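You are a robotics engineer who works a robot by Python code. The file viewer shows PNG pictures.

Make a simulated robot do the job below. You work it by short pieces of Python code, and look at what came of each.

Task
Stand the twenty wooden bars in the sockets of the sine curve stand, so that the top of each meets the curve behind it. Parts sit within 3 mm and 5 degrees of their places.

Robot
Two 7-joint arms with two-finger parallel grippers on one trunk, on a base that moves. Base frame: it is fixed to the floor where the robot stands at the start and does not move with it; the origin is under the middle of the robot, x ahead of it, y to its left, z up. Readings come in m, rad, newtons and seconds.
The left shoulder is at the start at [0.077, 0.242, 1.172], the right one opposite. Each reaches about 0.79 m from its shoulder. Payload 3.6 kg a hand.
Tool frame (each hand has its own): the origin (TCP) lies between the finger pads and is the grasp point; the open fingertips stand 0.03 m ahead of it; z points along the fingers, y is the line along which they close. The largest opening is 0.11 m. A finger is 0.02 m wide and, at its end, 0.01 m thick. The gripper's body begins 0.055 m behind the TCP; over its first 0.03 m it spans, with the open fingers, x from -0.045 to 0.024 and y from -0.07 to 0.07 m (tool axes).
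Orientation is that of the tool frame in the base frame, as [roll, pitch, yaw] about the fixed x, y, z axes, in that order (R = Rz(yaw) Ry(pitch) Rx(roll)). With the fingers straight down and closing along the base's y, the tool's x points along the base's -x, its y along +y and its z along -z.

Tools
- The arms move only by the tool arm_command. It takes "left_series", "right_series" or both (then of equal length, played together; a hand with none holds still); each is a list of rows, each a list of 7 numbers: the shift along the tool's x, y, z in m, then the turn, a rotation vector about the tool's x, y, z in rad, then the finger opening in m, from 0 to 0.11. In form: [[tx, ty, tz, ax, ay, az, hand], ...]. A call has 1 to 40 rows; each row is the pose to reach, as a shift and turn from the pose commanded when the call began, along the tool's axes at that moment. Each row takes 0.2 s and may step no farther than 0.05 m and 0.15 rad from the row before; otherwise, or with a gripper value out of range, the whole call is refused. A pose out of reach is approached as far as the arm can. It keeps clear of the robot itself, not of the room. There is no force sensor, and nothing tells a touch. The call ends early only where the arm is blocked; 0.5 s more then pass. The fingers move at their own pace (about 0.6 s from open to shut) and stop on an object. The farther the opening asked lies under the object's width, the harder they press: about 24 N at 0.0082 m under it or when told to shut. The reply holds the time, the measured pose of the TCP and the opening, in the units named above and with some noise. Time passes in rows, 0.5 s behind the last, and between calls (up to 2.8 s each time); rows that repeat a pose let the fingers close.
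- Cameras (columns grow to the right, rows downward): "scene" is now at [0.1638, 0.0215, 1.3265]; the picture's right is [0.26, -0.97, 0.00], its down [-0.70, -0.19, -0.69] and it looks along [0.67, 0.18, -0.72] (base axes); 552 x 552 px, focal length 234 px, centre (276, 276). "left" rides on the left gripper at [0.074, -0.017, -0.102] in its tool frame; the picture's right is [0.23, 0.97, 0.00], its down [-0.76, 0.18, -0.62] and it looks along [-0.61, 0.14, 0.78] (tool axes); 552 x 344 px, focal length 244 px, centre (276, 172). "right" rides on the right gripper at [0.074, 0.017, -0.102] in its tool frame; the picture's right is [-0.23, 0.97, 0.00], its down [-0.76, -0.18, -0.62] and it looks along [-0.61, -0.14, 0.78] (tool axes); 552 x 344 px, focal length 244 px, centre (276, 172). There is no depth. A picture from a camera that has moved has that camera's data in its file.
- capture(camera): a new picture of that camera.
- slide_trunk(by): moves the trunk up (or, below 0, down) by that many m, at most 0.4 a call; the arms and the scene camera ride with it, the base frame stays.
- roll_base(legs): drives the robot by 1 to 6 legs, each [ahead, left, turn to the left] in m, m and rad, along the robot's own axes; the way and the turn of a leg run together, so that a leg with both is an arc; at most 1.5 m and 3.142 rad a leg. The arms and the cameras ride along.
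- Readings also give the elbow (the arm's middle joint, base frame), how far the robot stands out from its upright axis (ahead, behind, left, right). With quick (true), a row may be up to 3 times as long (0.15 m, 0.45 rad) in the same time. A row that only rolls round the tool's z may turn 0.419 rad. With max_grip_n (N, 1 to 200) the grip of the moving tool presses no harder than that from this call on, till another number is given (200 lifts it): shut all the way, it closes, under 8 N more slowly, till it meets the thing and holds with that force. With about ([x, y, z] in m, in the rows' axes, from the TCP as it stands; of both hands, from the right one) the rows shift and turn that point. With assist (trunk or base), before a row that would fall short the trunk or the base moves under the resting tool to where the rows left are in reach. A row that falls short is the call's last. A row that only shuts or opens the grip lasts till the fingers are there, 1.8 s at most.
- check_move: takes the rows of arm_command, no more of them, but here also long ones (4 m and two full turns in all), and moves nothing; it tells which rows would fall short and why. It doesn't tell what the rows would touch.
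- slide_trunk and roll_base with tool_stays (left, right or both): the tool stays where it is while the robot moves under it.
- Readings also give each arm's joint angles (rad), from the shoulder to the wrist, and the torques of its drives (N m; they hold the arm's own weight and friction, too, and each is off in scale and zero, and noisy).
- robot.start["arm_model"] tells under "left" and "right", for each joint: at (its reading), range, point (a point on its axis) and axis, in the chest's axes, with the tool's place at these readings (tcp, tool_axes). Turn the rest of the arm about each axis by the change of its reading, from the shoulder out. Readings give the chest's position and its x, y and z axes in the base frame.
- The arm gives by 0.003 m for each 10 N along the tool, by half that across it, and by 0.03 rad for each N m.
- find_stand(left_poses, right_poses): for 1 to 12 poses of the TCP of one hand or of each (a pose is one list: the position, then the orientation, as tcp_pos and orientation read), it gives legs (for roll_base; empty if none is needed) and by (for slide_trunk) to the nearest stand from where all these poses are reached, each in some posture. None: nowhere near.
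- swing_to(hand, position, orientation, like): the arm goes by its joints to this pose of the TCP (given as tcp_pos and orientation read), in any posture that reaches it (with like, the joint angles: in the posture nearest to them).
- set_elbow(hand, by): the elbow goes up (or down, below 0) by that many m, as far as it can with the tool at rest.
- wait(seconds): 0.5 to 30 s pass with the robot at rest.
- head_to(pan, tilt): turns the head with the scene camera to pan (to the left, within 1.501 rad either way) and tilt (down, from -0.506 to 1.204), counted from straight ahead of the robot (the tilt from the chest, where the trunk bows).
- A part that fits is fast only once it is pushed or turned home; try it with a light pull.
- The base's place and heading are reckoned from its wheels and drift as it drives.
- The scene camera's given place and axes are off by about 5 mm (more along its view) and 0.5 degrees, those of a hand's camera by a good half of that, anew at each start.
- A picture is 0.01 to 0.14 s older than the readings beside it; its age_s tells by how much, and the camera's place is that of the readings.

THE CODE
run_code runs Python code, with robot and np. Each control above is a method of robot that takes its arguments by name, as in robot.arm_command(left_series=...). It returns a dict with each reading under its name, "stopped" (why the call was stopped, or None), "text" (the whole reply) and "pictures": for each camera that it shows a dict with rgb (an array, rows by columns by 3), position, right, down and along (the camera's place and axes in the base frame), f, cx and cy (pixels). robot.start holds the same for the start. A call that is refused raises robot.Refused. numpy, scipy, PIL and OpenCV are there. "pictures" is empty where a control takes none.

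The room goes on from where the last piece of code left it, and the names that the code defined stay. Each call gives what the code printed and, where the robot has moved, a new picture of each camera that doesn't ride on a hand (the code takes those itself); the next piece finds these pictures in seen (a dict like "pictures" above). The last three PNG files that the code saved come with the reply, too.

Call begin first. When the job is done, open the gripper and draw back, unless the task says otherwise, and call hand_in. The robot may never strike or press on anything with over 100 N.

Request:
begin()

```text
The code runs in /workdir/runs/start0.
t: 0.0
left_tcp_pos: [0.3542, 0.3455, 1.1793]
left_orientation: [3.142, 0.003, -3.138]
left_gripper_width: 0.11
left_joint angles: [0.168, 2.196, 0.34, 2.08, 2.861, -1.852, 1.19]
left_joint torques: [4.6, 5.83, 3.97, -3.76, 0.0, 0.03, -0.05]
left_elbow: [0.0993, 0.4916, 1.364]
right_tcp_pos: [0.3383, -0.0732, 1.1942]
right_orientation: [-3.141, 0.001, -3.14]
right_gripper_width: 0.1101
right_joint angles: [2.325, 0.473, -1.477, 1.983, -1.632, 2.065, -2.269]
right_joint torques: [11.12, 0.48, 5.33, -3.27, 0.02, -0.01, -0.05]
right_elbow: [0.3159, -0.355, 1.3392]
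trunk travel left (down, up): [-0.288, 0.475]
robot x, y, heading: [-0.0032, -0.0013, 0.003]
stands out: [0.409, 0.281, 0.568, 0.417]
chest position: [0.0567, -0.0001, 1.1745]
chest axes: [[0.9873, 0.0, -0.1586], [0.0, 1.0, -0.0001], [0.1586, 0.0001, 0.9873]]
head pan, tilt: [0.262, 0.81]
at 0 s; pictures: scene
```

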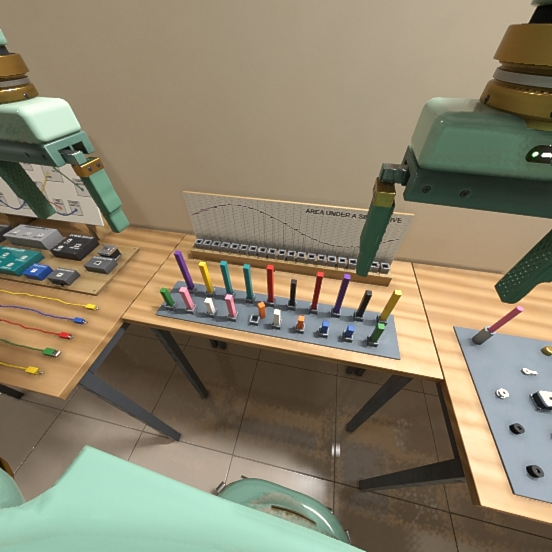

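```python
import json, os
from PIL import Image
print(os.getcwd())
s=robot.start
for k,v in s.items():
    if k not in('pictures','text'): print(k, v)
p=s['pictures']['scene']
for k,v in p.items():
    if k!='rgb': print(k,v)
im=Image.fromarray(p['rgb']).crop((130,170,440,380)).resize((1240,840),Image.LANCZOS); im.save('z.png')
for c in('left','right'):
    r=robot.capture(camera=c)
    Image.fromarray(r['pictures'][c]['rgb']).resize((1104,688),Image.LANCZOS).save(c+'.png')
print(r['text'])
```

```text
/workdir/runs/start0
stopped None
t 0.0
left_tcp_pos [0.3542, 0.3455, 1.1793]
left_orientation [3.142, 0.003, -3.138]
left_gripper_width 0.11
left_joint angles [0.168, 2.196, 0.34, 2.08, 2.861, -1.852, 1.19]
left_joint torques [4.6, 5.83, 3.97, -3.76, 0.0, 0.03, -0.05]
left_elbow [0.0993, 0.4916, 1.364]
right_tcp_pos [0.3383, -0.0732, 1.1942]
right_orientation [-3.141, 0.001, -3.14]
right_gripper_width 0.1101
right_joint angles [2.325, 0.473, -1.477, 1.983, -1.632, 2.065, -2.269]
right_joint torques [11.12, 0.48, 5.33, -3.27, 0.02, -0.01, -0.05]
right_elbow [0.3159, -0.355, 1.3392]
trunk travel left (down, up) [-0.288, 0.475]
robot x, y, heading [-0.0032, -0.0013, 0.003]
stands out [0.409, 0.281, 0.568, 0.417]
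chest position [0.0567, -0.0001, 1.1745]
chest axes [[0.9873, 0.0, -0.1586], [0.0, 1.0, -0.0001], [0.1586, 0.0001, 0.9873]]
head pan, tilt [0.262, 0.81]
arm_model {'left': {'at': [0.1679, 2.19528, 0.33999, 2.08008, 2.8599, -1.85162, 1.18997], 'range': [[-1.15192, 2.96706], [-0.40143, 2.56563], [-2.56563, 2.56563], [0.03491, 2.51327], [-2.86234, 2.86234], [-2.86234, 2.86234], [-3.00197, 3.00197]], 'point': [[0.0194, 0.1735, 0.0002], [0.0194, 0.2416, 0.0002], [0.0103, 0.3175, 0.0542], [0.0146, 0.489, 0.1925], [0.1003, 0.4547, 0.2215], [0.2608, 0.3439, 0.2391], [0.2696, 0.3439, 0.1848]], 'axis': [[0.0, -1.0, -0.0001], [0.9859, 0.0, 0.1676], [0.098, -0.8112, -0.5765], [0.457, 0.5513, -0.698], [-0.8197, 0.5658, -0.0897], [-0.8732, -0.3232, 0.3647], [-0.1602, -0.0007, 0.9871]], 'slides': [False, False, False, False, False, False, False], 'tcp': [0.2912, 0.344, 0.0515], 'tool_axes': [[-0.9871, -0.0012, -0.1602], [-0.0013, 1.0, 0.0005], [0.1602, 0.0007, -0.9871]]}, 'right': {'at': [2.32425, 0.47281, -1.4762, 1.982, -1.63223, 2.0642, -2.26858], 'range': [[-1.15192, 2.96706], [-0.40143, 2.56563], [-2.56563, 2.56563], [0.03491, 2.51327], [-2.86234, 2.86234], [-2.86234, 2.86234], [-3.00197, 3.00197]], 'point': [[0.0194, -0.1738, 0.0002], [0.0194, -0.2418, 0.0002], [0.0802, -0.2845, 0.0572], [0.2297, -0.3581, 0.2013], [0.2487, -0.2683, 0.2316], [0.2456, -0.0736, 0.252], [0.2543, -0.0735, 0.1977]], 'axis': [[0.0, -1.0, -0.0001], [0.6844, 0.0001, -0.7291], [0.6491, -0.4555, 0.6093], [-0.7128, -0.0842, 0.6963], [-0.0157, 0.9944, 0.1042], [-0.576, 0.5566, -0.5987], [0.1584, 0.0004, -0.9874]], 'slides': [False, False, False, False, False, False, False], 'tcp': [0.2757, -0.0735, 0.0644], 'tool_axes': [[-0.9874, 0.0, -0.1584], [0.0, 1.0, 0.0004], [0.1584, 0.0004, -0.9874]]}}
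position [0.1638 0.0215 1.3265]
right [ 0.2595 -0.9657  0.    ]
down [-0.6997 -0.188  -0.6892]
along [ 0.6656  0.1789 -0.7245]
f 234.5
cx 276.0
cy 276.0
age_s 0.033
taken
at 0 s; pictures: z.png, left.png, right.png
```

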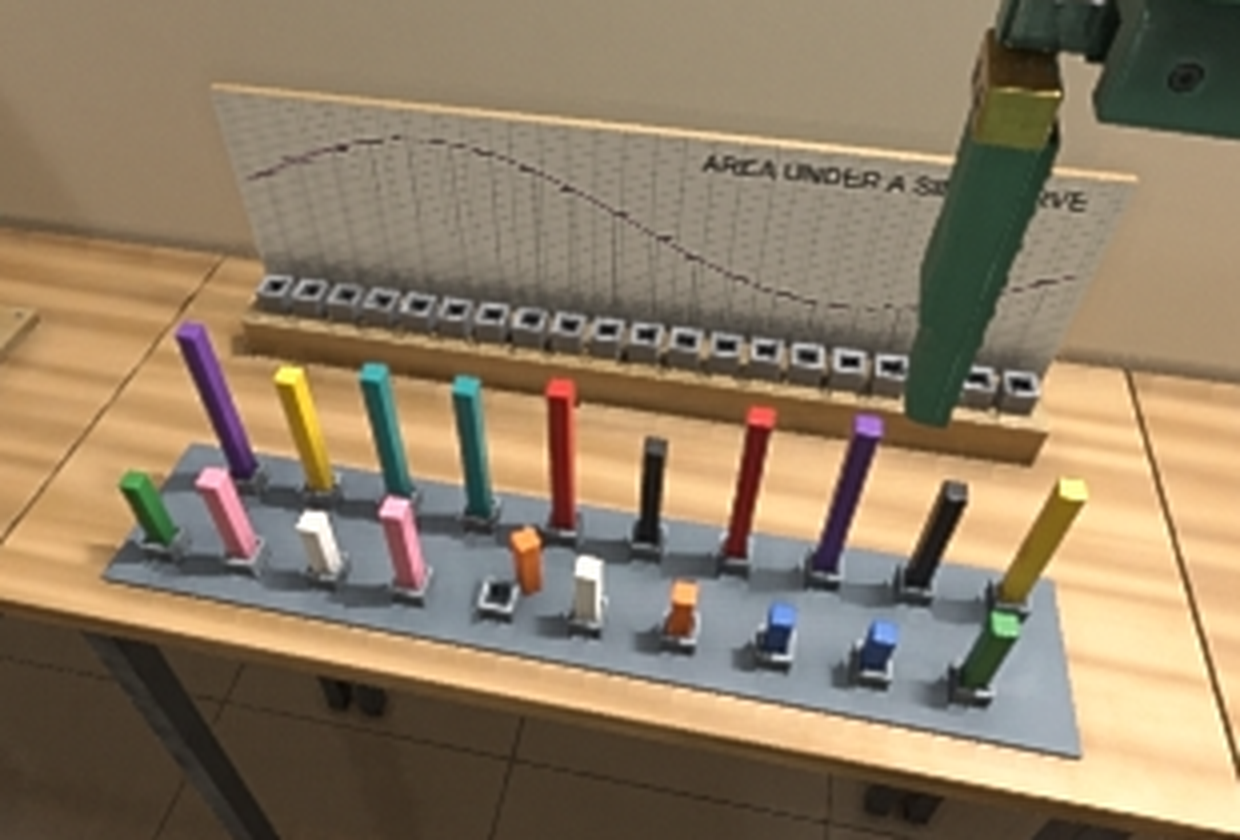

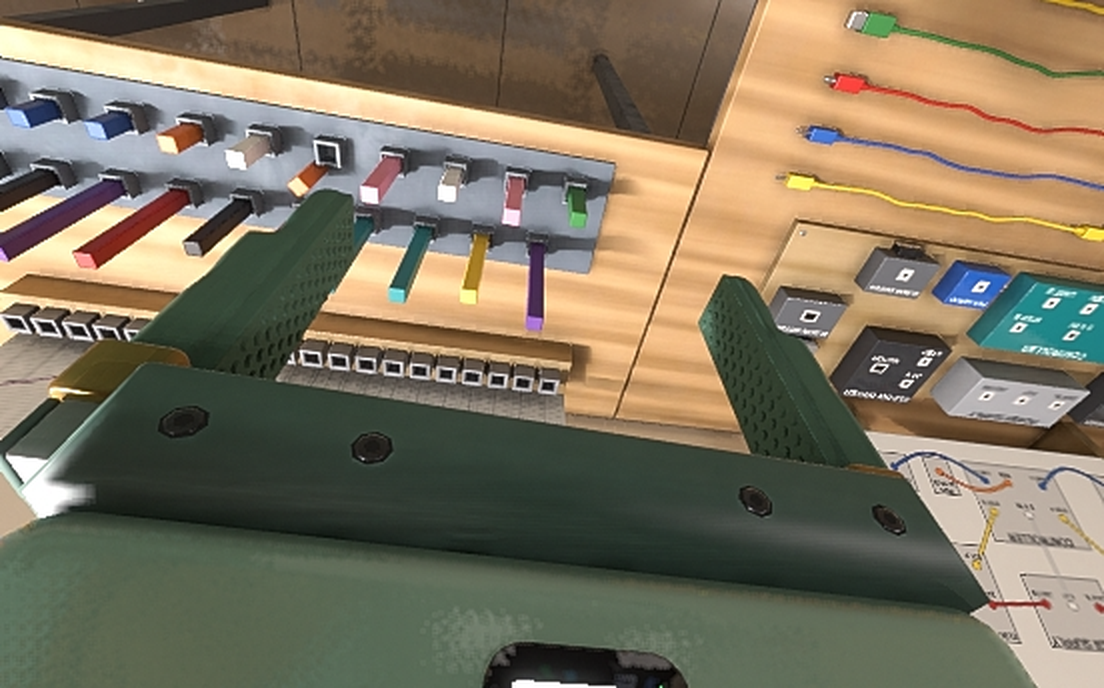

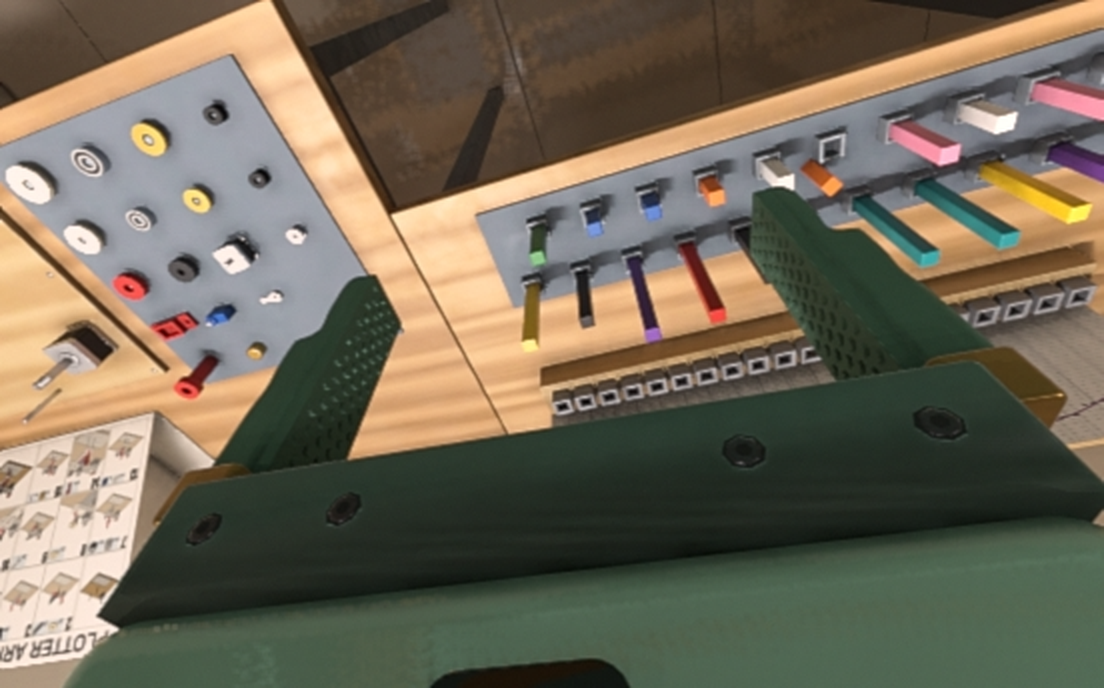

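```python
import pickle
lib = r'''
import numpy as np, cv2, pickle, time
from PIL import Image, ImageDraw
from scipy.spatial.transform import Rotation as Rot
def ray(p,u,v):
    d=np.array(p['along'])+np.array(p['right'])*(u-p['cx'])/p['f']+np.array(p['down'])*(v-p['cy'])/p['f']
    return np.array(p['position']), d/np.linalg.norm(d)
def proj(p,X):
    X=np.asarray(X,float)-np.array(p['position'])
    z=X@np.array(p['along'])
    return np.stack([p['cx']+p['f']*(X@np.array(p['right']))/z, p['cy']+p['f']*(X@np.array(p['down']))/z],-1)
def tri(obs):
    A=np.zeros((3,3));b=np.zeros(3)
    for p,u,v in obs:
        o,d=ray(p,u,v);M=np.eye(3)-np.outer(d,d);A+=M;b+=M@o
    X=np.linalg.solve(A,b)
    return X,[np.round(proj(p,X)-[u,v],1).tolist() for p,u,v in obs]
def onz(p,u,v,z):
    o,d=ray(p,u,v);return o+d*(z-o[2])/d[2]
'''
open('lib.py','w').write(lib); exec(lib)
S0=robot.start['pictures']['scene']
L0=robot.capture(camera='left')['pictures']['left']; R0=robot.capture(camera='right')['pictures']['right']
def sc(u,v): return (S0,130+u/4,170+v/4)
def l(u,v): return (L0,u/2,v/2)
def r_(u,v): return (R0,u/2,v/2)
np.set_printoptions(precision=4,suppress=True,linewidth=150)
print('mat NL',tri([sc(104,578),l(616,163)]))
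print('mat FL',tri([sc(191,445),l(588,273)]))
print('mat NR',tri([sc(1080,755),r_(476,215)]))
print('empty holder',tri([sc(498,594),l(328,152),r_(831,146)]))
print('sock1',tri([sc(277,286),l(548,385),r_(1081,296)]))
print('sock20',tri([sc(1020,384),r_(563,405)]))
print('purple top',tri([sc(191,329),l(535,323)]))
print('yellow top R',tri([sc(1072,488),r_(529,345)]))
print('yellow top L',tri([sc(289,373),l(469,297),r_(1080,212)]))
print('orange',tri([sc(525,537),l(297,186),r_(834,187)]))
print('blue',tri([sc(883,630),r_(595,229)]))
```

```text
mat NL (array([0.4228, 0.4232, 0.8031]), [[-0.6, 0.6], [-0.7, 1.0]])
mat FL (array([0.545 , 0.4305, 0.804 ]), [[-0.2, 0.2], [-0.2, 0.3]])
mat NR (array([ 0.4405, -0.1736,  0.8478]), [[-1.0, -1.0], [-1.2, -0.6]])
empty holder (array([0.4621, 0.1616, 0.8305]), [[-1.8, 0.5], [-0.9, -0.6], [-1.6, 2.0]])
sock1 (array([0.6603, 0.4094, 0.8716]), [[-2.3, 0.2], [-1.1, -0.0], [-2.8, 1.3]])
sock20 (array([ 0.6438, -0.1316,  0.919 ]), [[-0.3, -0.5], [-0.4, -0.4]])
purple top (array([0.5235, 0.3687, 0.9488]), [[-0.4, 0.7], [-0.5, 1.0]])
yellow top R (array([ 0.5207, -0.1364,  0.9623]), [[-0.5, -0.7], [-0.8, -0.5]])
yellow top L (array([0.5175, 0.3088, 0.9329]), [[-2.4, 0.4], [-1.1, -0.8], [-3.0, 2.7]])
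orange (array([0.482 , 0.1487, 0.8701]), [[-2.0, -0.0], [-0.9, -0.5], [-2.1, 1.3]])
blue (array([ 0.4608, -0.0622,  0.8909]), [[-0.4, -0.6], [-0.7, -0.5]])
at 0 s; pictures: none, as the robot has not moved
```

```python
lib2 = r'''
def Rof(rpy): return Rot.from_euler('xyz',rpy).as_matrix()
def rpyof(R): return Rot.from_matrix(R).as_euler('xyz').tolist()
def Rtilt(th,yaw=0.0):
    # th: degrees from straight down towards +x ; camera on top
    return Rot.from_euler('z',yaw,degrees=True).as_matrix()@Rot.from_euler('y',-th,degrees=True).as_matrix()@np.diag([1.,-1,-1])
'''
open('lib.py','a').write(lib2); exec(lib2)
for th in (45,60):
    o=rpyof(Rtilt(th))
    Lp=[[0.64,0.41,0.92]+o,[0.64,0.12,0.9]+o,[0.44,0.40,0.85]+o,[0.44,0.1,0.85]+o,[0.5,0.38,1.08]+o,[0.5,0.1,1.08]+o]
    Rp=[[0.64,-0.17,0.9]+o,[0.64,0.12,0.9]+o,[0.44,-0.17,0.85]+o,[0.44,0.15,0.85]+o,[0.5,-0.17,1.08]+o,[0.5,0.15,1.08]+o]
    print(th,robot.find_stand(left_poses=Lp)['text'])
    print(th,robot.find_stand(right_poses=Rp)['text'])
    print(th,robot.find_stand(left_poses=Lp,right_poses=Rp)['text'])
    A=[[0.64,0.41,0.92]+o,[0.64,-0.17,0.9]+o,[0.44,0.40,0.85]+o,[0.44,-0.17,0.85]+o,[0.5,0.38,1.08]+o,[0.5,-0.17,1.08]+o]
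    print(th,'left all',robot.find_stand(left_poses=A)['text'])
    print(th,'right all',robot.find_stand(right_poses=A)['text'])
```

```text
45 legs: []
by: 0.0
45 legs: [[0.0, 0.15, 0.0]]
by: 0.0
45 legs: [[0.075, 0.075, 0.0]]
by: 0.1
45 left all legs: [[0.0, 0.0, -0.524]]
by: 0.0
45 right all legs: [[0.075, 0.225, 0.0], [0.0, 0.0, 0.524]]
by: 0.0
60 legs: []
by: 0.0
60 legs: [[0.0, 0.15, 0.0]]
by: 0.0
60 legs: [[-0.075, 0.075, 0.0]]
by: -0.1
60 left all legs: [[0.0, -0.075, 0.0], [0.0, 0.0, -0.524]]
by: 0.0
60 right all legs: [[0.0, 0.375, 0.0]]
by: -0.1
at 0 s; pictures: scene
```

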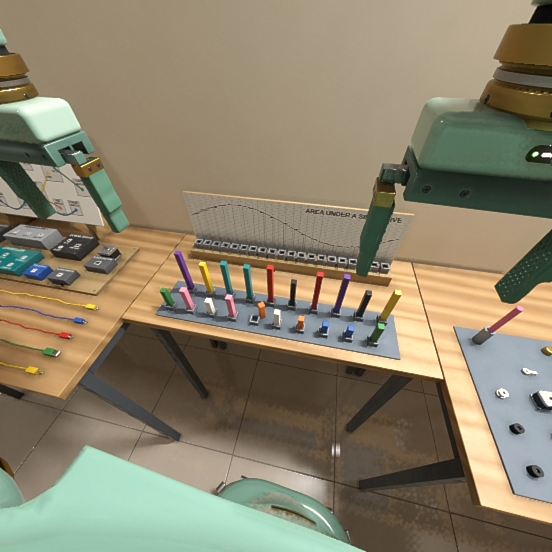

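```python
lib3 = r'''
AM=robot.start['arm_model']
def rodr(a,t):
    a=np.asarray(a,float);a=a/np.linalg.norm(a)
    K=np.array([[0,-a[2],a[1]],[a[2],0,-a[0]],[-a[1],a[0],0]])
    return np.eye(3)+np.sin(t)*K+(1-np.cos(t))*K@K
def fk_chest(h,q,full=False):
    m=AM[h];R=np.eye(3);t=np.zeros(3);pts=[];axs=[]
    for i in range(7):
        p=np.array(m['point'][i]);a=np.array(m['axis'][i])
        pts.append(R@p+t);axs.append(R@a/np.linalg.norm(a))
        Ri=rodr(a,q[i]-m['at'][i]);ti=p-Ri@p
        t=R@ti+t;R=R@Ri
    P=R@np.array(m['tcp'])+t;Rt=R@np.array(m['tool_axes']).T
    return (P,Rt,np.array(pts),np.array(axs)) if full else (P,Rt)
def chest(r): return np.array(r['chest position']),np.array(r['chest axes']).T
def ik(h,P,R,q0,ch,iters=100,null=0.0):
    c,C=ch;Pc=C.T@(np.array(P)-c);Rc=C.T@R
    rg=np.array(AM[h]['range']);q=np.array(q0,float);mid=rg.mean(1);half=(rg[:,1]-rg[:,0])/2
    for it in range(iters):
        p,Rt,pts,axs=fk_chest(h,q,True)
        e=np.r_[Pc-p,0.3*Rot.from_matrix(Rc@Rt.T).as_rotvec()]
        if np.linalg.norm(e)<2e-4 and (null==0 or it>iters-5):break
        J=np.r_[np.cross(axs,p-pts).T,0.3*axs.T]
        Jp=J.T@np.linalg.inv(J@J.T+1e-4*np.eye(6))
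        dq=Jp@e
        if null and it<iters-10:
            g=-((q-mid)/half)**5/half; dq+=null*(np.eye(7)-Jp@J)@g
        n=np.abs(dq).max()
        if n>0.3:dq*=0.3/n
        q=np.clip(q+dq,rg[:,0]+0.02,rg[:,1]-0.02)
    marg=np.minimum(q-rg[:,0],rg[:,1]-q).min()
    return q,np.linalg.norm(e),marg,c+(C@pts.T).T
'''
open('lib.py','a').write(lib3); exec(lib3)
ch=chest(robot.start)
p,R=fk_chest('left',robot.start['left_joint angles']);print(ch[0]+ch[1]@p,ch[1]@R)
rng=np.random.default_rng(0)
rg=np.array(AM['left']['range'])
for P in([0.5,0.3,1.08],[0.64,0.3,0.92],[0.45,0.3,0.86],[0.52,0.0,0.93]):
    sols=[]
    for k in range(25):
        q,e,m,pts=ik('left',P,Rtilt(55),rng.uniform(rg[:,0],rg[:,1]),ch,null=0.3)
        if e<1e-3 and not any(np.abs(q-s[0]).max()<0.4 for s in sols): sols.append((q,m,pts[3]))
    print(P)
    for s in sorted(sols,key=lambda s:-s[1])[:7]:print('  ',np.round(s[0],2),round(s[1],2),np.round(s[2],2))
```

```text
[0.3522 0.3438 1.1792] [[-1.     -0.0012  0.001 ]
 [-0.0012  1.      0.0007]
 [-0.001   0.0007 -1.    ]]
[0.5, 0.3, 1.08]
   [ 1.02  1.22 -0.71  2.39  1.21 -1.62 -1.62] 0.12 [0.19 0.53 1.11]
   [ 0.71  0.94 -0.28  2.39  1.26 -1.9  -1.75] 0.12 [0.2  0.49 1.03]
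   [-0.39  2.03  0.47  2.39  0.98 -1.07 -1.27] 0.12 [0.18 0.51 1.29]
   [ 0.66  0.15  0.17  2.39  2.35  2.53 -1.01] 0.12 [0.25 0.29 0.92]
   [-0.42  2.01  0.52  2.39 -2.74  1.1   1.26] 0.12 [0.18 0.52 1.28]
   [ 1.77  1.33 -1.54  2.39 -2.8   1.4   0.83] 0.06 [0.18 0.54 1.18]
   [ 1.4   1.31 -1.14  2.39 -2.83  1.49  0.72] 0.03 [0.18 0.54 1.15]
[0.64, 0.3, 0.92]
   [ 1.33  0.95 -1.48  1.72  0.64 -0.96 -1.64] 0.8 [0.27 0.48 1.09]
   [-1.1   2.42  0.61  1.72  0.42 -0.74 -0.89] 0.05 [0.32 0.43 1.22]
   [ 0.59 -0.03  0.21  1.72  2.82  1.42 -0.64] 0.04 [0.23 0.24 0.9 ]
   [ 2.05 -0.37  2.55  1.72 -0.14 -0.94  1.16] 0.02 [0.37 0.14 1.24]
   [ 0.69 -0.3   0.51  1.72  0.37 -1.43  2.98] 0.02 [0.25 0.16 0.92]
[0.45, 0.3, 0.86]
   [ 0.89  1.26 -1.47  2.28  0.18 -1.2  -1.19] 0.23 [0.16 0.53 1.08]
   [-0.01  0.92 -0.36  2.28  0.31 -1.14 -1.86] 0.23 [0.07 0.48 0.97]
   [ 0.96  1.26 -1.55  2.28  2.65  1.2   1.32] 0.21 [0.16 0.53 1.09]
   [ 0.47  1.21 -0.99  2.28  2.7   1.17  1.12] 0.16 [0.13 0.53 1.05]
   [-0.    0.92 -0.37  2.28  2.83  1.14  0.67] 0.04 [0.07 0.48 0.97]
   [ 0.03 -0.31  0.42  2.28  0.66 -1.41  2.98] 0.02 [0.06 0.16 0.87]
[0.52, 0.0, 0.93]
   [ 1.37  0.24 -1.64  1.89  0.89 -1.99 -0.83] 0.62 [0.37 0.29 1.06]
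   [ 0.83  0.13 -1.1   1.89  0.47 -2.01 -1.4 ] 0.54 [0.28 0.26 0.94]
   [ 0.69  0.04 -0.94  1.89  2.19  1.94  0.27] 0.44 [0.25 0.23 0.91]
at 0 s; pictures: none, as the robot has not moved
```

```python
q,e,m,pts=ik('left',[0.50,0.30,1.13],Rtilt(45),[1.2,1.1,-1.1,2.3,1.2,-1.6,-1.6],ch,null=0.3);print(q,e,m,pts[3])
r=robot.swing_to(hand='left',position=[0.50,0.30,1.13],orientation=rpyof(Rtilt(45)),like=q.tolist())
print(r['text'])
c=robot.capture(camera='left');p=c['pictures']['left']
print({k:v for k,v in c.items() if k not in('pictures',)})
print({k:v for k,v in p.items() if k!='rgb'})
Image.fromarray(p['rgb']).resize((1104,688),Image.LANCZOS).save('left.png')
```

```text
[ 1.6257  1.2162 -1.1014  2.2588  1.6558 -1.7584 -1.6012] 4.703138286890118e-16 0.2544595072977214 [0.2092 0.5251 1.171 ]
t: 3.4
left_tcp_pos: [0.5008, 0.3004, 1.131]
left_orientation: [-3.141, -0.787, 0.002]
left_gripper_width: 0.11
left_joint angles: [1.614, 1.215, -1.086, 2.265, 1.658, -1.772, -1.592]
left_joint torques: [7.45, 1.04, 5.21, -0.9, -0.74, 0.12, 0.07]
left_elbow: [0.2072, 0.5242, 1.1693]
right_tcp_pos: [0.3383, -0.0733, 1.1944]
right_orientation: [-3.141, -0.001, -3.14]
right_gripper_width: 0.1101
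right_joint angles: [2.327, 0.473, -1.477, 1.981, -1.632, 2.066, -2.271]
right_joint torques: [11.38, 1.2, 5.32, -3.58, 0.09, 0.0, -0.03]
right_elbow: [0.3159, -0.355, 1.3392]
trunk travel left (down, up): [-0.288, 0.475]
robot x, y, heading: [-0.0032, -0.0013, 0.003]
stands out: [0.528, 0.281, 0.596, 0.417]
chest position: [0.0591, -0.0011, 1.1742]
chest axes: [[0.9873, 0.0, -0.159], [0.0, 1.0, -0.0001], [0.159, 0.0001, 0.9873]]
head pan, tilt: [0.262, 0.81]
{'stopped': None, 'text': 'taken', 'taken': ''}
{'position': array([0.4799, 0.3165, 1.256 ]), 'right': array([ 0.1613, -0.9737,  0.1607]), 'down': array([-0.9789, -0.1786, -0.0994]), 'along': array([ 0.1254, -0.1413, -0.982 ]), 'f': 244.3, 'cx': 276.0, 'cy': 172.0, 'age_s': 0.016}
at 3 s; pictures: scene, left.png
```

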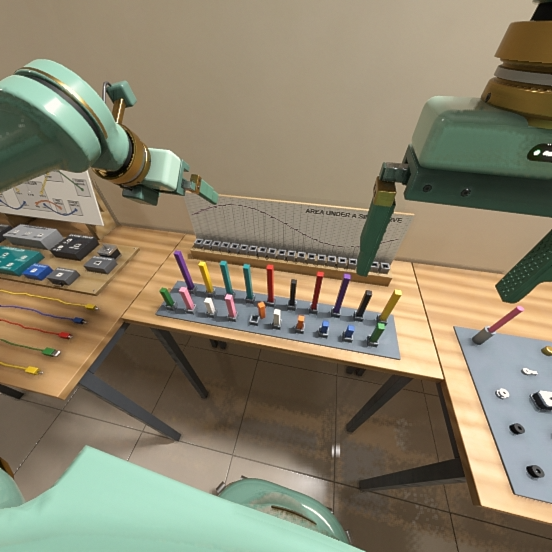

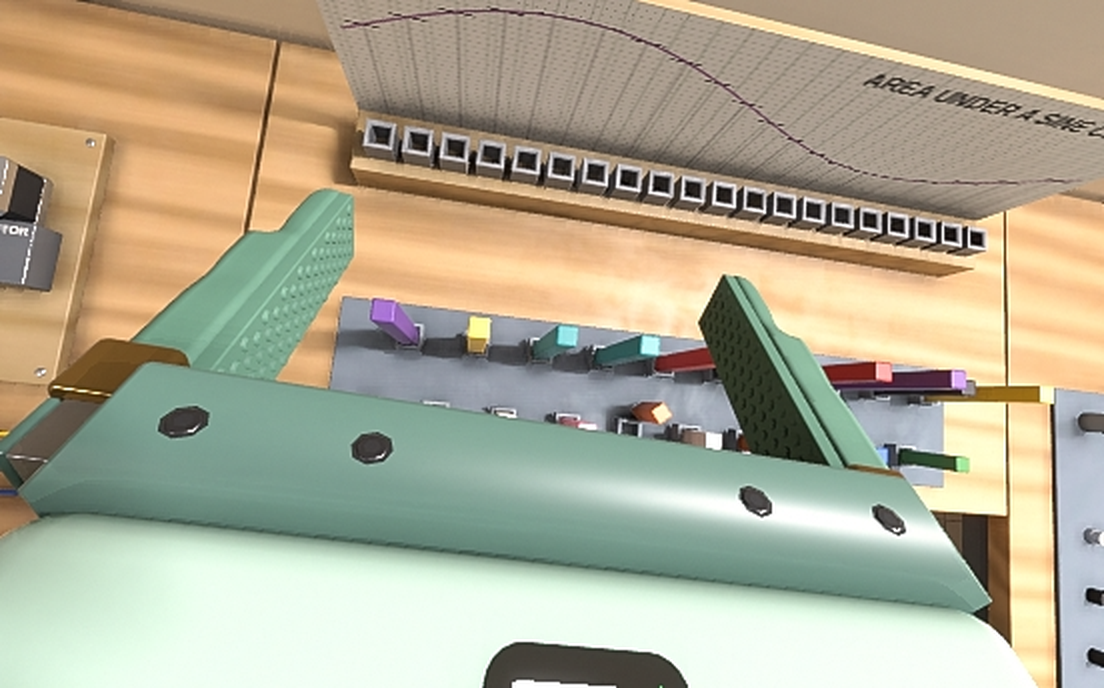

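```python
lib4 = r'''
CMD={}; GR={'left':0.11,'right':0.11}; ST={}; SHOTS=[]
def meas(h,r=None):
    r=r or ST['r']; return np.array(r[h+'_tcp_pos']),Rof(r[h+'_orientation'])
def note(r):
    if 'left_tcp_pos' in r: ST['r']=r
    return r
def rows_to(h,way,grip=None,step=0.03,astep=0.1,P0=None,R0=None):
    if P0 is None: P0,R0=CMD[h]
    g=GR[h] if grip is None else grip
    rows=[];Pa,Ra=P0,R0;poses=[]
    for w in way:
        Pb=np.array(w[0],float);Rb=Ra if w[1] is None else w[1]
        st=w[2] if len(w)>2 else step
        rv=Rot.from_matrix(Ra.T@Rb).as_rotvec()
        n=max(1,int(np.ceil(max(np.linalg.norm(Pb-Pa)/st,np.linalg.norm(rv)/astep)-1e-9)))
        for i in range(1,n+1):
            poses.append((Pa+(Pb-Pa)*i/n,Ra@Rot.from_rotvec(rv*i/n).as_matrix()))
        Pa,Ra=Pb,Rb
    return poses,g
def rel(P0,R0,poses,g):
    return [list(map(float,np.r_[R0.T@(P-P0),Rot.from_matrix(R0.T@R).as_rotvec(),g])) for P,R in poses]
class Stop(Exception):pass
def path(h,way,grip=None,step=0.03,astep=0.1,hold=0,strict=True,**kw):
    poses,g=rows_to(h,way,grip,step,astep)
    poses+= [poses[-1]]*hold
    for i in range(0,len(poses),40):
        ps=poses[i:i+40];P0,R0=CMD[h]
        r=note(robot.arm_command(**{h+'_series':rel(P0,R0,ps,g)},**kw))
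        CMD[h]=ps[-1];GR[h]=g
        P,R=meas(h);e=np.linalg.norm(P-ps[-1][0]);ea=np.linalg.norm(Rot.from_matrix(R.T@ps[-1][1]).as_rotvec())
        if r['stopped'] or (strict and (e>0.006 or ea>0.04)):
            print('!!',h,'stopped',r['stopped'],'err',P-ps[-1][0],round(ea,3));print(r['text'][:400])
            if r['stopped']: CMD[h]=(P,R)
            raise Stop()
    return r
def move(h,P,R=None,grip=None,**kw): return path(h,[(P,R)],grip,**kw)
def grip(h,g,hold=0,**kw): return path(h,[CMD[h]],g,hold=hold,**kw)
def check(h,way):
    poses,g=rows_to(h,way,None,0.05,0.15);P0,R0=CMD[h]
    if len(poses)>40: poses=[poses[int(i)] for i in np.linspace(0,len(poses)-1,40)]
    return robot.check_move(**{h+'_series':rel(P0,R0,poses,g)})['text']
def swing(h,P,R,like=None):
    kw={} if like is None else {'like':[float(x) for x in like]}
    r=note(robot.swing_to(hand=h,position=[float(x) for x in P],orientation=rpyof(R),**kw));CMD[h]=(np.array(P,float),R)
    print('swing',r['stopped'],meas(h)[0],r[h+'_joint angles']);return r
def shot(c,name=None,z=2):
    p=robot.capture(camera=c)['pictures'][c];p=dict(p);p['cam']=c;p['r']={k:v for k,v in ST['r'].items() if k not in('pictures','text')}
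    p['cmd']=dict(CMD);p['id']=len(SHOTS);SHOTS.append(p)
    if name: Image.fromarray(p['rgb']).resize((p['rgb'].shape[1]*z,p['rgb'].shape[0]*z),Image.LANCZOS).save(name)
    return p
def crop(p,box,z=4,name=None):
    im=Image.fromarray(p['rgb']).crop(box);im=im.resize((im.width*z,im.height*z),Image.BICUBIC)
    if name: im.save(name)
    return im
'''
open('lib.py','a').write(lib4); exec(lib4)
CMD['left']=(np.array([0.5,0.3,1.13]),Rtilt(45))
A=[]
for i in range(6):
    r=note(robot.wait(seconds=0.5));p=shot('left')
    print(r['left_tcp_pos'],r['left_orientation'],r['right_tcp_pos'],r['chest position'],r['robot x, y, heading'],p['position'],p['along'])
CMD['right']=meas('right')
```

```text
[0.5012, 0.3006, 1.1305] [3.14, -0.787, 0.004] [0.3384, -0.0733, 1.1944] [0.0592, -0.0011, 1.1742] [-0.0032, -0.0013, 0.003] [0.4803 0.3167 1.2556] [ 0.1254 -0.1421 -0.9818]
[0.5013, 0.3005, 1.1305] [3.14, -0.787, 0.004] [0.3385, -0.0733, 1.1944] [0.0593, -0.0011, 1.1742] [-0.0032, -0.0013, 0.003] [0.4804 0.3167 1.2555] [ 0.1252 -0.1422 -0.9818]
[0.5013, 0.3005, 1.1305] [3.14, -0.787, 0.004] [0.3385, -0.0733, 1.1943] [0.0593, -0.0011, 1.1742] [-0.0032, -0.0013, 0.003] [0.4804 0.3167 1.2555] [ 0.1253 -0.1422 -0.9818]
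[0.5013, 0.3005, 1.1305] [3.14, -0.787, 0.004] [0.3385, -0.0733, 1.1943] [0.0593, -0.0011, 1.1742] [-0.0032, -0.0013, 0.003] [0.4804 0.3167 1.2555] [ 0.1252 -0.1422 -0.9818]
[0.5013, 0.3005, 1.1305] [3.14, -0.787, 0.004] [0.3385, -0.0733, 1.1943] [0.0593, -0.0011, 1.1742] [-0.0032, -0.0013, 0.003] [0.4804 0.3167 1.2555] [ 0.1252 -0.1422 -0.9818]
[0.5013, 0.3005, 1.1305] [3.14, -0.787, 0.004] [0.3385, -0.0733, 1.1943] [0.0593, -0.0011, 1.1742] [-0.0032, -0.0013, 0.003] [0.4804 0.3167 1.2555] [ 0.1253 -0.1422 -0.9818]
at 6 s; pictures: scene
```

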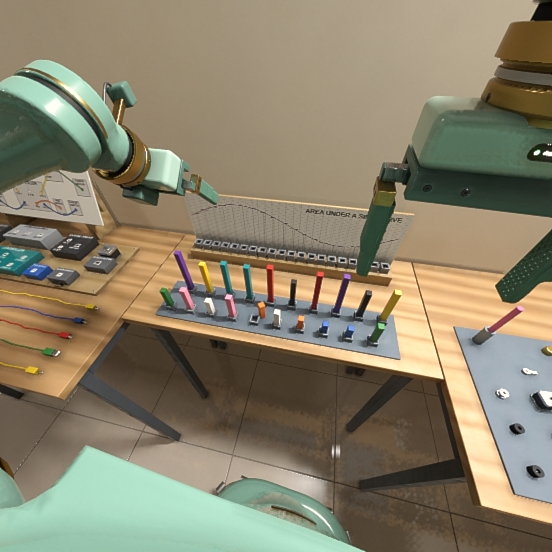

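```python
ch=chest(ST['r'])
rg=np.array(AM['right']['range']);sols=[]
for k in range(40):
    q,e,m,pts=ik('right',[0.5,-0.2,1.13],Rtilt(45),rng.uniform(rg[:,0],rg[:,1]),ch,null=0.3)
    if e<1e-3 and not any(np.abs(q-s[0]).max()<0.4 for s in sols): sols.append((q,m,pts[3]))
for s in sorted(sols,key=lambda s:-s[1])[:7]:print('  ',np.round(s[0],2),round(s[1],2),np.round(s[2],2))
move('left',[0.56,0.30,1.04],Rtilt(55))
robot.wait(seconds=0.5);note(robot.wait(seconds=0.5))
print(meas('left'));p=shot('left','left.png')
```

```text
[ 2.2   0.92 -1.75  2.28 -2.5   1.65  0.92] 0.24 [ 0.27 -0.47  1.26]
   [ 1.87  0.92 -1.37  2.28  1.69 -1.91 -1.2 ] 0.24 [ 0.29 -0.47  1.21]
   [-0.54  2.34  0.93  2.28  1.58 -1.3  -1.24] 0.23 [ 0.24 -0.45  1.34]
   [-0.54  2.34  0.93  2.28 -2.29  1.29  1.18] 0.23 [ 0.24 -0.45  1.34]
   [ 1.23  0.6  -0.61  2.28  2.67  2.78 -0.27] 0.08 [ 0.32 -0.41  1.07]
(array([0.5625, 0.3001, 1.0404]), array([[ 0.5792, -0.0028,  0.8152],
       [-0.0052, -1.    ,  0.0003],
       [ 0.8152, -0.0044, -0.5792]]))
at 9 s; pictures: scene, left.png
```

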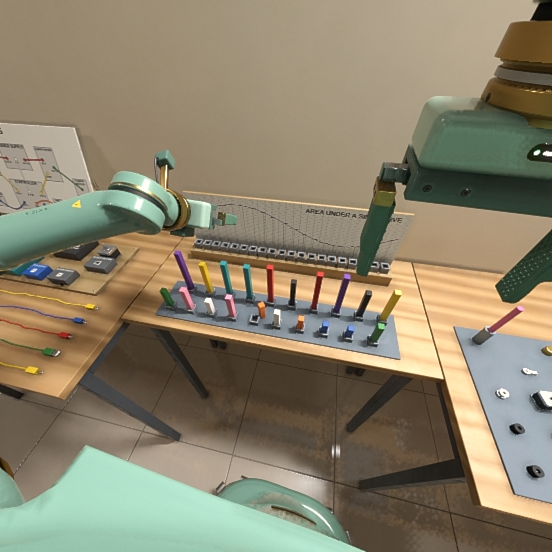

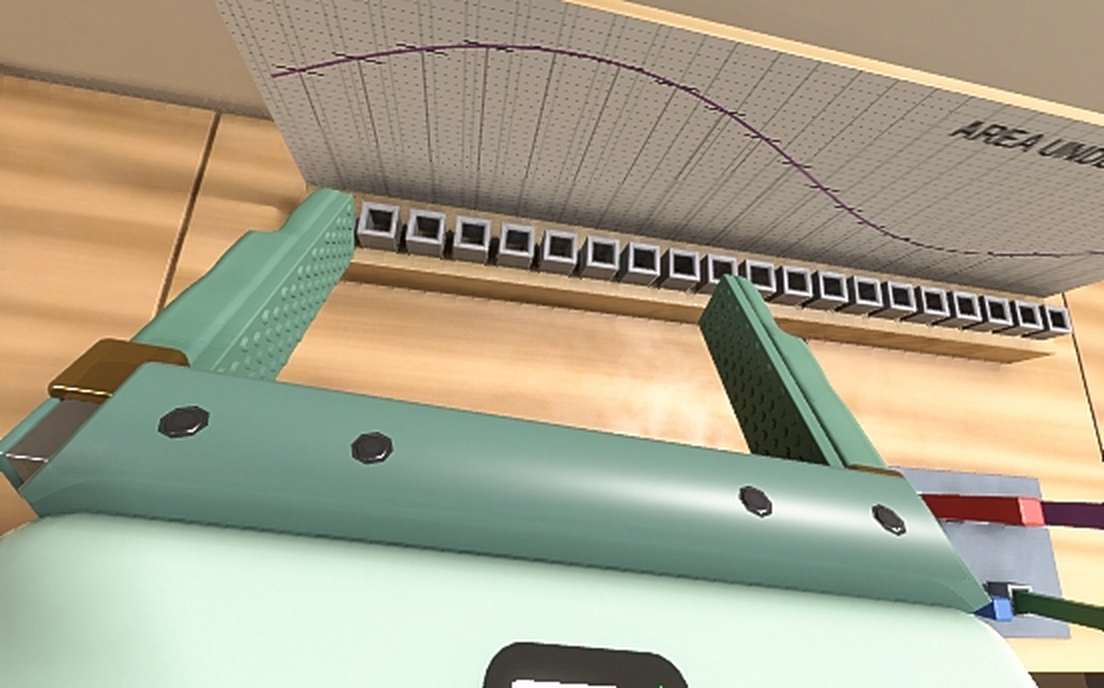

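```python
move('left',[0.50,0.32,1.13],Rtilt(45))
ims=[]
for pan,tilt in((-0.9,1.0),(0.9,1.0),(0,0.8)):
    r=note(robot.head_to(pan=pan,tilt=tilt));p=shot('scene');ims.append(p['rgb']);print(p['id'],p['position'],p['along'])
Image.fromarray(np.hstack(ims[:2])).resize((1656,828),Image.LANCZOS).save('z.png')
print(r['text'])
```

```text
7 [ 0.1288 -0.0559  1.3112] [ 0.3351 -0.4225 -0.8421]
8 [0.1287 0.0562 1.3112] [ 0.3344  0.423  -0.8422]
9 [0.1673 0.0003 1.3266] [ 0.6952  0.0014 -0.7189]
t: 15.4
left_tcp_pos: [0.5016, 0.321, 1.1295]
left_orientation: [-3.14, -0.784, 0.0]
left_gripper_width: 0.11
left_joint angles: [1.574, 1.269, -1.044, 2.239, 1.658, -1.714, -1.689]
left_joint torques: [7.42, 0.97, 5.28, -1.16, -0.69, 0.08, -0.02]
left_elbow: [0.1959, 0.5317, 1.1661]
right_tcp_pos: [0.3385, -0.0733, 1.1943]
right_orientation: [-3.141, -0.001, -3.14]
right_gripper_width: 0.1101
right_joint angles: [2.327, 0.473, -1.477, 1.981, -1.632, 2.066, -2.271]
right_joint torques: [11.25, 0.64, 5.58, -3.47, 0.04, -0.02, -0.04]
right_elbow: [0.3159, -0.355, 1.3392]
trunk travel left (down, up): [-0.288, 0.475]
robot x, y, heading: [-0.0032, -0.0013, 0.003]
stands out: [0.53, 0.281, 0.603, 0.417]
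chest position: [0.0593, -0.0011, 1.1742]
chest axes: [[0.9872, 0.0, -0.1592], [0.0, 1.0, -0.0001], [0.1592, 0.0001, 0.9872]]
head pan, tilt: [0.002, 0.801]
at 15 s; pictures: scene, z.png
```

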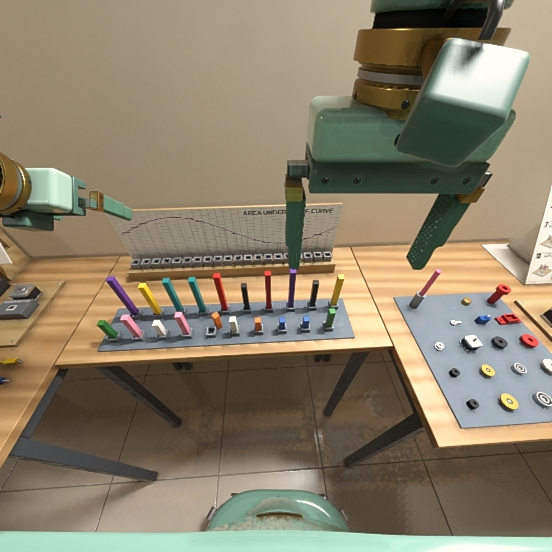

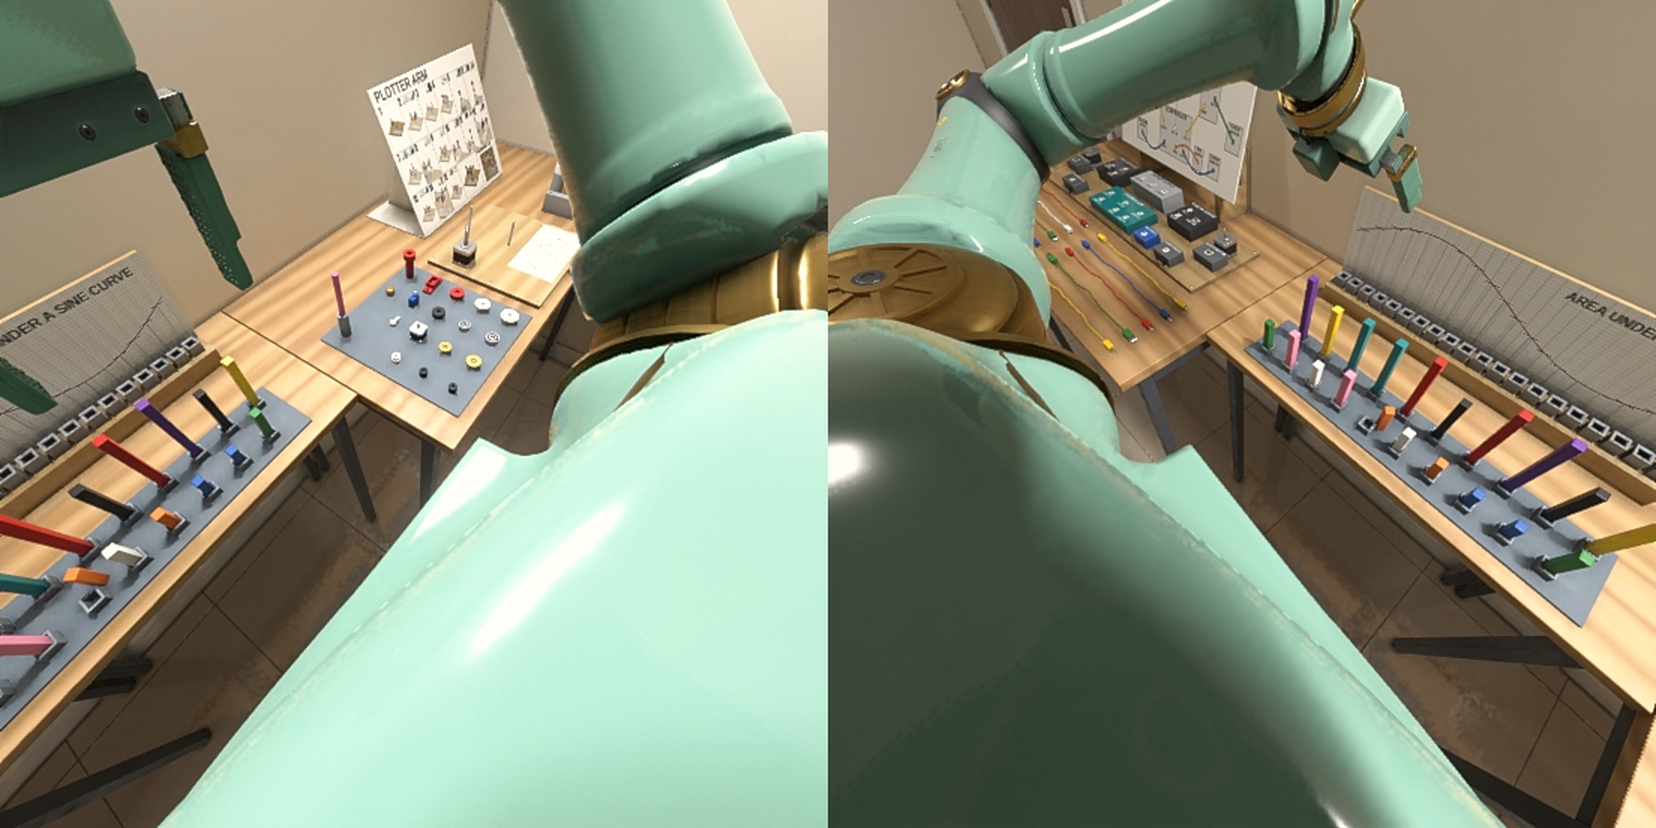

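```python
for x,z in((0.64,0.9),(0.5,0.93),(0.44,0.85)):
    print(x,z,check('left',[([x,0.3,z],Rtilt(55)),([x,-0.2,z],None)]))
    print([ (i+1,np.round(p[0][1],2)) for i,p in enumerate(rows_to('left',[([x,0.3,z],Rtilt(55)),([x,-0.2,z],None)],None,0.05,0.15)[0])][4:])
def chest_at(dx,dy,a,dz=0):
    c,C=chest(ST['r']);Rz=Rot.from_euler('z',a).as_matrix()
    return Rz@c+[dx,dy,dz],Rz@C
for st in((0,0,0),(0,0,-0.3),(0,0,-0.5),(-0.05,-0.1,0),(-0.03,-0.05,-0.3),(0,0,-0.5,0.08),(-0.05,0,-0.5,0.0),(0,-0.05,-0.3,0.05)):
    c_=chest_at(*st);print(st)
    for x,z in((0.635,0.88),(0.635,1.05),(0.5,0.93),(0.47,1.08),(0.43,0.85)):
        q=np.array([1.33,0.95,-1.48,1.72,0.64,-0.96,-1.64]);o=[]
        for y in(0.41,0.25,0.1,-0.05,-0.17):
            q,e,m,pts=ik('left',[x,y,z],Rtilt(55),q,c_,null=0.3,iters=50)
            el=c_[1].T@(pts[3]-c_[0])
            o.append('%s m%.2f q2 %.2f q4 %.2f'%('ok' if e<1e-3 else 'NO',m,q[1],q[3]))
        print('   ',x,z,' | '.join(o))
```

```text
0.64 0.9 left hand would fall short: row 16 (row 16: joint 2 at its end (1 is at the shoulder); short by 0.051 m and 0.0 rad; no clear posture reaches the last pose from here; it does with the base 0.0 m ahead and -0.1 to the left; with assist the robot looks for a place from which the rows are in reach)
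[(5, np.float64(0.3)), (6, np.float64(0.3)), (7, np.float64(0.25)), (8, np.float64(0.2)), (9, np.float64(0.15)), (10, np.float64(0.1)), (11, np.float64(0.05)), (12, np.float64(0.0)), (13, np.float64(-0.05)), (14, np.float64(-0.1)), (15, np.float64(-0.15)), (16, np.float64(-0.2))]
0.5 0.93 every row is in reach
[(5, np.float64(0.3)), (6, np.float64(0.25)), (7, np.float64(0.2)), (8, np.float64(0.15)), (9, np.float64(0.1)), (10, np.float64(0.05)), (11, np.float64(0.0)), (12, np.float64(-0.05)), (13, np.float64(-0.1)), (14, np.float64(-0.15)), (15, np.float64(-0.2))]
0.44 0.85 left hand would fall short: row 16 (row 16: the arm would meet the robot's body; short by 0.008 m and 0.0 rad; no clear posture reaches the last pose from here; it does with the base -0.071 m ahead and -0.071 to the left; it does with the tool turned by [-0.105, -0.192, -0.157] rad about the base axes; with assist the robot looks for a place from which the rows are in reach)
[(5, np.float64(0.3)), (6, np.float64(0.3)), (7, np.float64(0.25)), (8, np.float64(0.2)), (9, np.float64(0.15)), (10, np.float64(0.1)), (11, np.float64(0.05)), (12, np.float64(0.0)), (13, np.float64(-0.05)), (14, np.float64(-0.1)), (15, np.float64(-0.15)), (16, np.float64(-0.2))]
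(0, 0, 0)
    0.635 0.88 ok m0.97 q2 1.10 q4 1.54 | ok m0.81 q2 0.82 q4 1.70 | ok m0.83 q2 0.43 q4 1.59 | ok m0.38 q2 -0.02 q4 1.21 | NO m0.02 q2 -0.38 q4 0.50
    0.635 1.05 ok m0.79 q2 1.22 q4 1.72 | ok m0.63 q2 0.90 q4 1.88 | ok m0.74 q2 0.49 q4 1.77 | ok m0.44 q2 0.04 q4 1.41 | NO m0.02 q2 -0.38 q4 0.82
    0.5 0.93 ok m0.38 q2 1.52 q4 2.13 | ok m0.21 q2 1.10 q4 2.31 | ok m0.33 q2 0.55 q4 2.19 | ok m0.46 q2 0.06 q4 1.82 | ok m0.09 q2 -0.31 q4 1.34
    0.47 1.08 ok m0.18 q2 1.72 q4 2.33 | NO m0.02 q2 1.19 q4 2.49 | ok m0.12 q2 0.58 q4 2.39 | ok m0.44 q2 0.04 q4 2.00 | ok m0.08 q2 -0.32 q4 1.53
    0.43 0.85 ok m0.35 q2 1.55 q4 2.16 | ok m0.17 q2 1.11 q4 2.34 | ok m0.30 q2 0.54 q4 2.21 | ok m0.44 q2 0.04 q4 1.84 | ok m0.09 q2 -0.32 q4 1.37
(0, 0, -0.3)
    0.635 0.88 ok m0.77 q2 1.58 q4 1.74 | ok m0.55 q2 1.29 q4 1.96 | ok m0.60 q2 0.86 q4 1.91 | ok m0.80 q2 0.40 q4 1.61 | ok m0.42 q2 0.02 q4 1.15
    0.635 1.05 ok m0.59 q2 1.77 q4 1.93 | ok m0.36 q2 1.43 q4 2.15 | ok m0.41 q2 0.95 q4 2.10 | ok m0.72 q2 0.48 q4 1.79 | ok m0.50 q2 0.10 q4 1.36
    0.5 0.93 ok m0.27 q2 1.99 q4 2.24 | NO m0.02 q2 1.59 q4 2.49 | ok m0.07 q2 0.93 q4 2.44 | ok m0.42 q2 0.32 q4 2.10 | ok m0.38 q2 -0.03 q4 1.67
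    0.47 1.08 ok m0.08 q2 2.36 q4 2.43 | NO m0.02 q2 1.92 q4 2.49 | NO m0.02 q2 0.97 q4 2.49 | ok m0.25 q2 0.31 q4 2.27 | ok m0.38 q2 -0.02 q4 1.83
    0.43 0.85 ok m0.30 q2 1.85 q4 2.22 | ok m0.04 q2 1.47 q4 2.48 | ok m0.10 q2 0.83 q4 2.41 | ok m0.44 q2 0.23 q4 2.07 | ok m0.29 q2 -0.11 q4 1.65
(0, 0, -0.5)
    0.635 0.88 ok m0.72 q2 1.84 q4 1.80 | ok m0.44 q2 1.61 q4 2.08 | ok m0.43 q2 1.17 q4 2.08 | ok m0.68 q2 0.68 q4 1.83 | ok m0.71 q2 0.31 q4 1.45
    0.635 1.05 ok m0.41 q2 2.16 q4 1.98 | ok m0.24 q2 1.85 q4 2.28 | ok m0.23 q2 1.29 q4 2.28 | ok m0.50 q2 0.78 q4 2.01 | ok m0.73 q2 0.42 q4 1.64
    0.5 0.93 ok m0.27 q2 2.24 q4 2.24 | NO m0.02 q2 1.91 q4 2.49 | NO m0.02 q2 1.24 q4 2.49 | ok m0.24 q2 0.48 q4 2.28 | ok m0.44 q2 0.07 q4 1.88
    0.47 1.08 NO m0.02 q2 2.55 q4 2.43 | NO m0.02 q2 2.51 q4 2.49 | NO m0.02 q2 1.34 q4 2.49 | ok m0.06 q2 0.50 q4 2.45 | ok m0.49 q2 0.17 q4 2.03
    0.43 0.85 ok m0.34 q2 1.91 q4 2.18 | NO m0.02 q2 1.63 q4 2.49 | NO m0.02 q2 1.03 q4 2.49 | ok m0.30 q2 0.35 q4 2.21 | ok m0.39 q2 -0.01 q4 1.82
(-0.05, -0.1, 0)
    0.635 0.88 ok m0.26 q2 0.90 q4 0.99 | ok m0.98 q2 0.89 q4 1.39 | ok m1.00 q2 0.60 q4 1.45 | ok m0.61 q2 0.21 q4 1.24 | ok m0.21 q2 -0.20 q4 0.78
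    0.635 1.05 ok m0.21 q2 1.12 q4 1.22 | ok m0.93 q2 0.98 q4 1.58 | ok m0.88 q2 0.68 q4 1.64 | ok m0.68 q2 0.28 q4 1.44 | ok m0.30 q2 -0.10 q4 1.06
    0.5 0.93 ok m0.78 q2 1.49 q4 1.72 | ok m0.45 q2 1.28 q4 2.06 | ok m0.39 q2 0.86 q4 2.12 | ok m0.59 q2 0.37 q4 1.92 | ok m0.41 q2 0.01 q4 1.59
    0.47 1.08 ok m0.47 q2 1.67 q4 1.92 | ok m0.24 q2 1.42 q4 2.27 | ok m0.18 q2 0.93 q4 2.34 | ok m0.39 q2 0.41 q4 2.12 | ok m0.42 q2 0.02 q4 1.78
    0.43 0.85 ok m0.73 q2 1.54 q4 1.79 | ok m0.39 q2 1.32 q4 2.13 | ok m0.32 q2 0.88 q4 2.19 | ok m0.52 q2 0.36 q4 1.99 | ok m0.39 q2 -0.01 q4 1.66
(-0.03, -0.05, -0.3)
    0.635 0.88 ok m1.01 q2 1.53 q4 1.50 | ok m0.70 q2 1.34 q4 1.81 | ok m0.67 q2 0.98 q4 1.84 | ok m0.89 q2 0.53 q4 1.62 | ok m0.57 q2 0.17 q4 1.25
    0.635 1.05 ok m0.55 q2 1.72 q4 1.69 | ok m0.52 q2 1.49 q4 1.99 | ok m0.49 q2 1.07 q4 2.03 | ok m0.71 q2 0.62 q4 1.80 | ok m0.65 q2 0.25 q4 1.45
    0.5 0.93 ok m0.48 q2 1.97 q4 2.03 | ok m0.14 q2 1.70 q4 2.37 | ok m0.10 q2 1.15 q4 2.41 | ok m0.35 q2 0.56 q4 2.16 | ok m0.55 q2 0.17 q4 1.80
    0.47 1.08 ok m0.22 q2 2.34 q4 2.21 | NO m0.02 q2 1.99 q4 2.49 | NO m0.02 q2 1.22 q4 2.49 | ok m0.17 q2 0.56 q4 2.35 | ok m0.55 q2 0.17 q4 1.96
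    0.43 0.85 ok m0.48 q2 1.87 q4 2.03 | ok m0.14 q2 1.61 q4 2.37 | ok m0.11 q2 1.07 q4 2.41 | ok m0.36 q2 0.45 q4 2.16 | ok m0.46 q2 0.06 q4 1.79
(0, 0, -0.5, 0.08)
    0.635 0.88 ok m0.91 q2 1.62 q4 1.60 | ok m0.64 q2 1.43 q4 1.88 | ok m0.63 q2 1.06 q4 1.88 | ok m0.88 q2 0.60 q4 1.63 | ok m0.64 q2 0.24 q4 1.23
    0.635 1.05 ok m0.54 q2 2.03 q4 1.93 | ok m0.29 q2 1.77 q4 2.22 | ok m0.29 q2 1.27 q4 2.23 | ok m0.55 q2 0.75 q4 1.97 | ok m0.78 q2 0.38 q4 1.59
    0.5 0.93 ok m0.44 q2 1.92 q4 2.07 | ok m0.13 q2 1.66 q4 2.38 | ok m0.13 q2 1.13 q4 2.39 | ok m0.40 q2 0.53 q4 2.11 | ok m0.54 q2 0.14 q4 1.73
    0.47 1.08 ok m0.02 q2 2.55 q4 2.38 | NO m0.02 q2 2.33 q4 2.49 | NO m0.02 q2 1.31 q4 2.49 | ok m0.09 q2 0.44 q4 2.42 | ok m0.51 q2 0.14 q4 2.01
    0.43 0.85 ok m0.57 q2 1.63 q4 1.94 | ok m0.28 q2 1.41 q4 2.24 | ok m0.27 q2 0.94 q4 2.24 | ok m0.53 q2 0.40 q4 1.98 | ok m0.45 q2 0.05 q4 1.60
(-0.05, 0, -0.5, 0.0)
    0.635 0.88 ok m0.84 q2 1.73 q4 1.62 | ok m0.62 q2 1.52 q4 1.90 | ok m0.61 q2 1.13 q4 1.90 | ok m0.86 q2 0.67 q4 1.65 | ok m0.70 q2 0.30 q4 1.26
    0.635 1.05 ok m0.56 q2 2.00 q4 1.80 | ok m0.43 q2 1.72 q4 2.08 | ok m0.43 q2 1.23 q4 2.09 | ok m0.68 q2 0.75 q4 1.84 | ok m0.79 q2 0.39 q4 1.46
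    0.5 0.93 ok m0.39 q2 2.15 q4 2.13 | ok m0.07 q2 1.84 q4 2.45 | ok m0.06 q2 1.26 q4 2.45 | ok m0.35 q2 0.67 q4 2.16 | ok m0.46 q2 0.29 q4 1.78
    0.47 1.08 NO m0.02 q2 2.55 q4 2.30 | NO m0.02 q2 2.20 q4 2.49 | NO m0.02 q2 1.34 q4 2.49 | ok m0.17 q2 0.66 q4 2.34 | ok m0.58 q2 0.28 q4 1.94
    0.43 0.85 ok m0.40 q2 1.92 q4 2.11 | ok m0.09 q2 1.66 q4 2.43 | ok m0.08 q2 1.11 q4 2.43 | ok m0.37 q2 0.48 q4 2.15 | ok m0.50 q2 0.10 q4 1.76
(0, -0.05, -0.3, 0.05)
    0.635 0.88 ok m1.01 q2 1.51 q4 1.50 | ok m0.70 q2 1.32 q4 1.81 | ok m0.67 q2 0.96 q4 1.84 | ok m0.89 q2 0.51 q4 1.62 | ok m0.55 q2 0.15 q4 1.25
    0.635 1.05 ok m0.73 q2 1.80 q4 1.78 | ok m0.42 q2 1.55 q4 2.09 | ok m0.39 q2 1.10 q4 2.12 | ok m0.61 q2 0.61 q4 1.90 | ok m0.65 q2 0.25 q4 1.54
    0.5 0.93 ok m0.50 q2 1.91 q4 2.02 | ok m0.16 q2 1.65 q4 2.35 | ok m0.12 q2 1.11 q4 2.39 | ok m0.37 q2 0.50 q4 2.14 | ok m0.51 q2 0.11 q4 1.78
    0.47 1.08 ok m0.23 q2 2.34 q4 2.27 | NO m0.02 q2 2.07 q4 2.49 | NO m0.02 q2 1.25 q4 2.49 | ok m0.10 q2 0.46 q4 2.42 | ok m0.49 q2 0.09 q4 2.02
    0.43 0.85 ok m0.57 q2 1.73 q4 1.95 | ok m0.24 q2 1.49 q4 2.27 | ok m0.21 q2 1.00 q4 2.31 | ok m0.45 q2 0.42 q4 2.07 | ok m0.45 q2 0.05 q4 1.71
at 15 s; pictures: scene
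```

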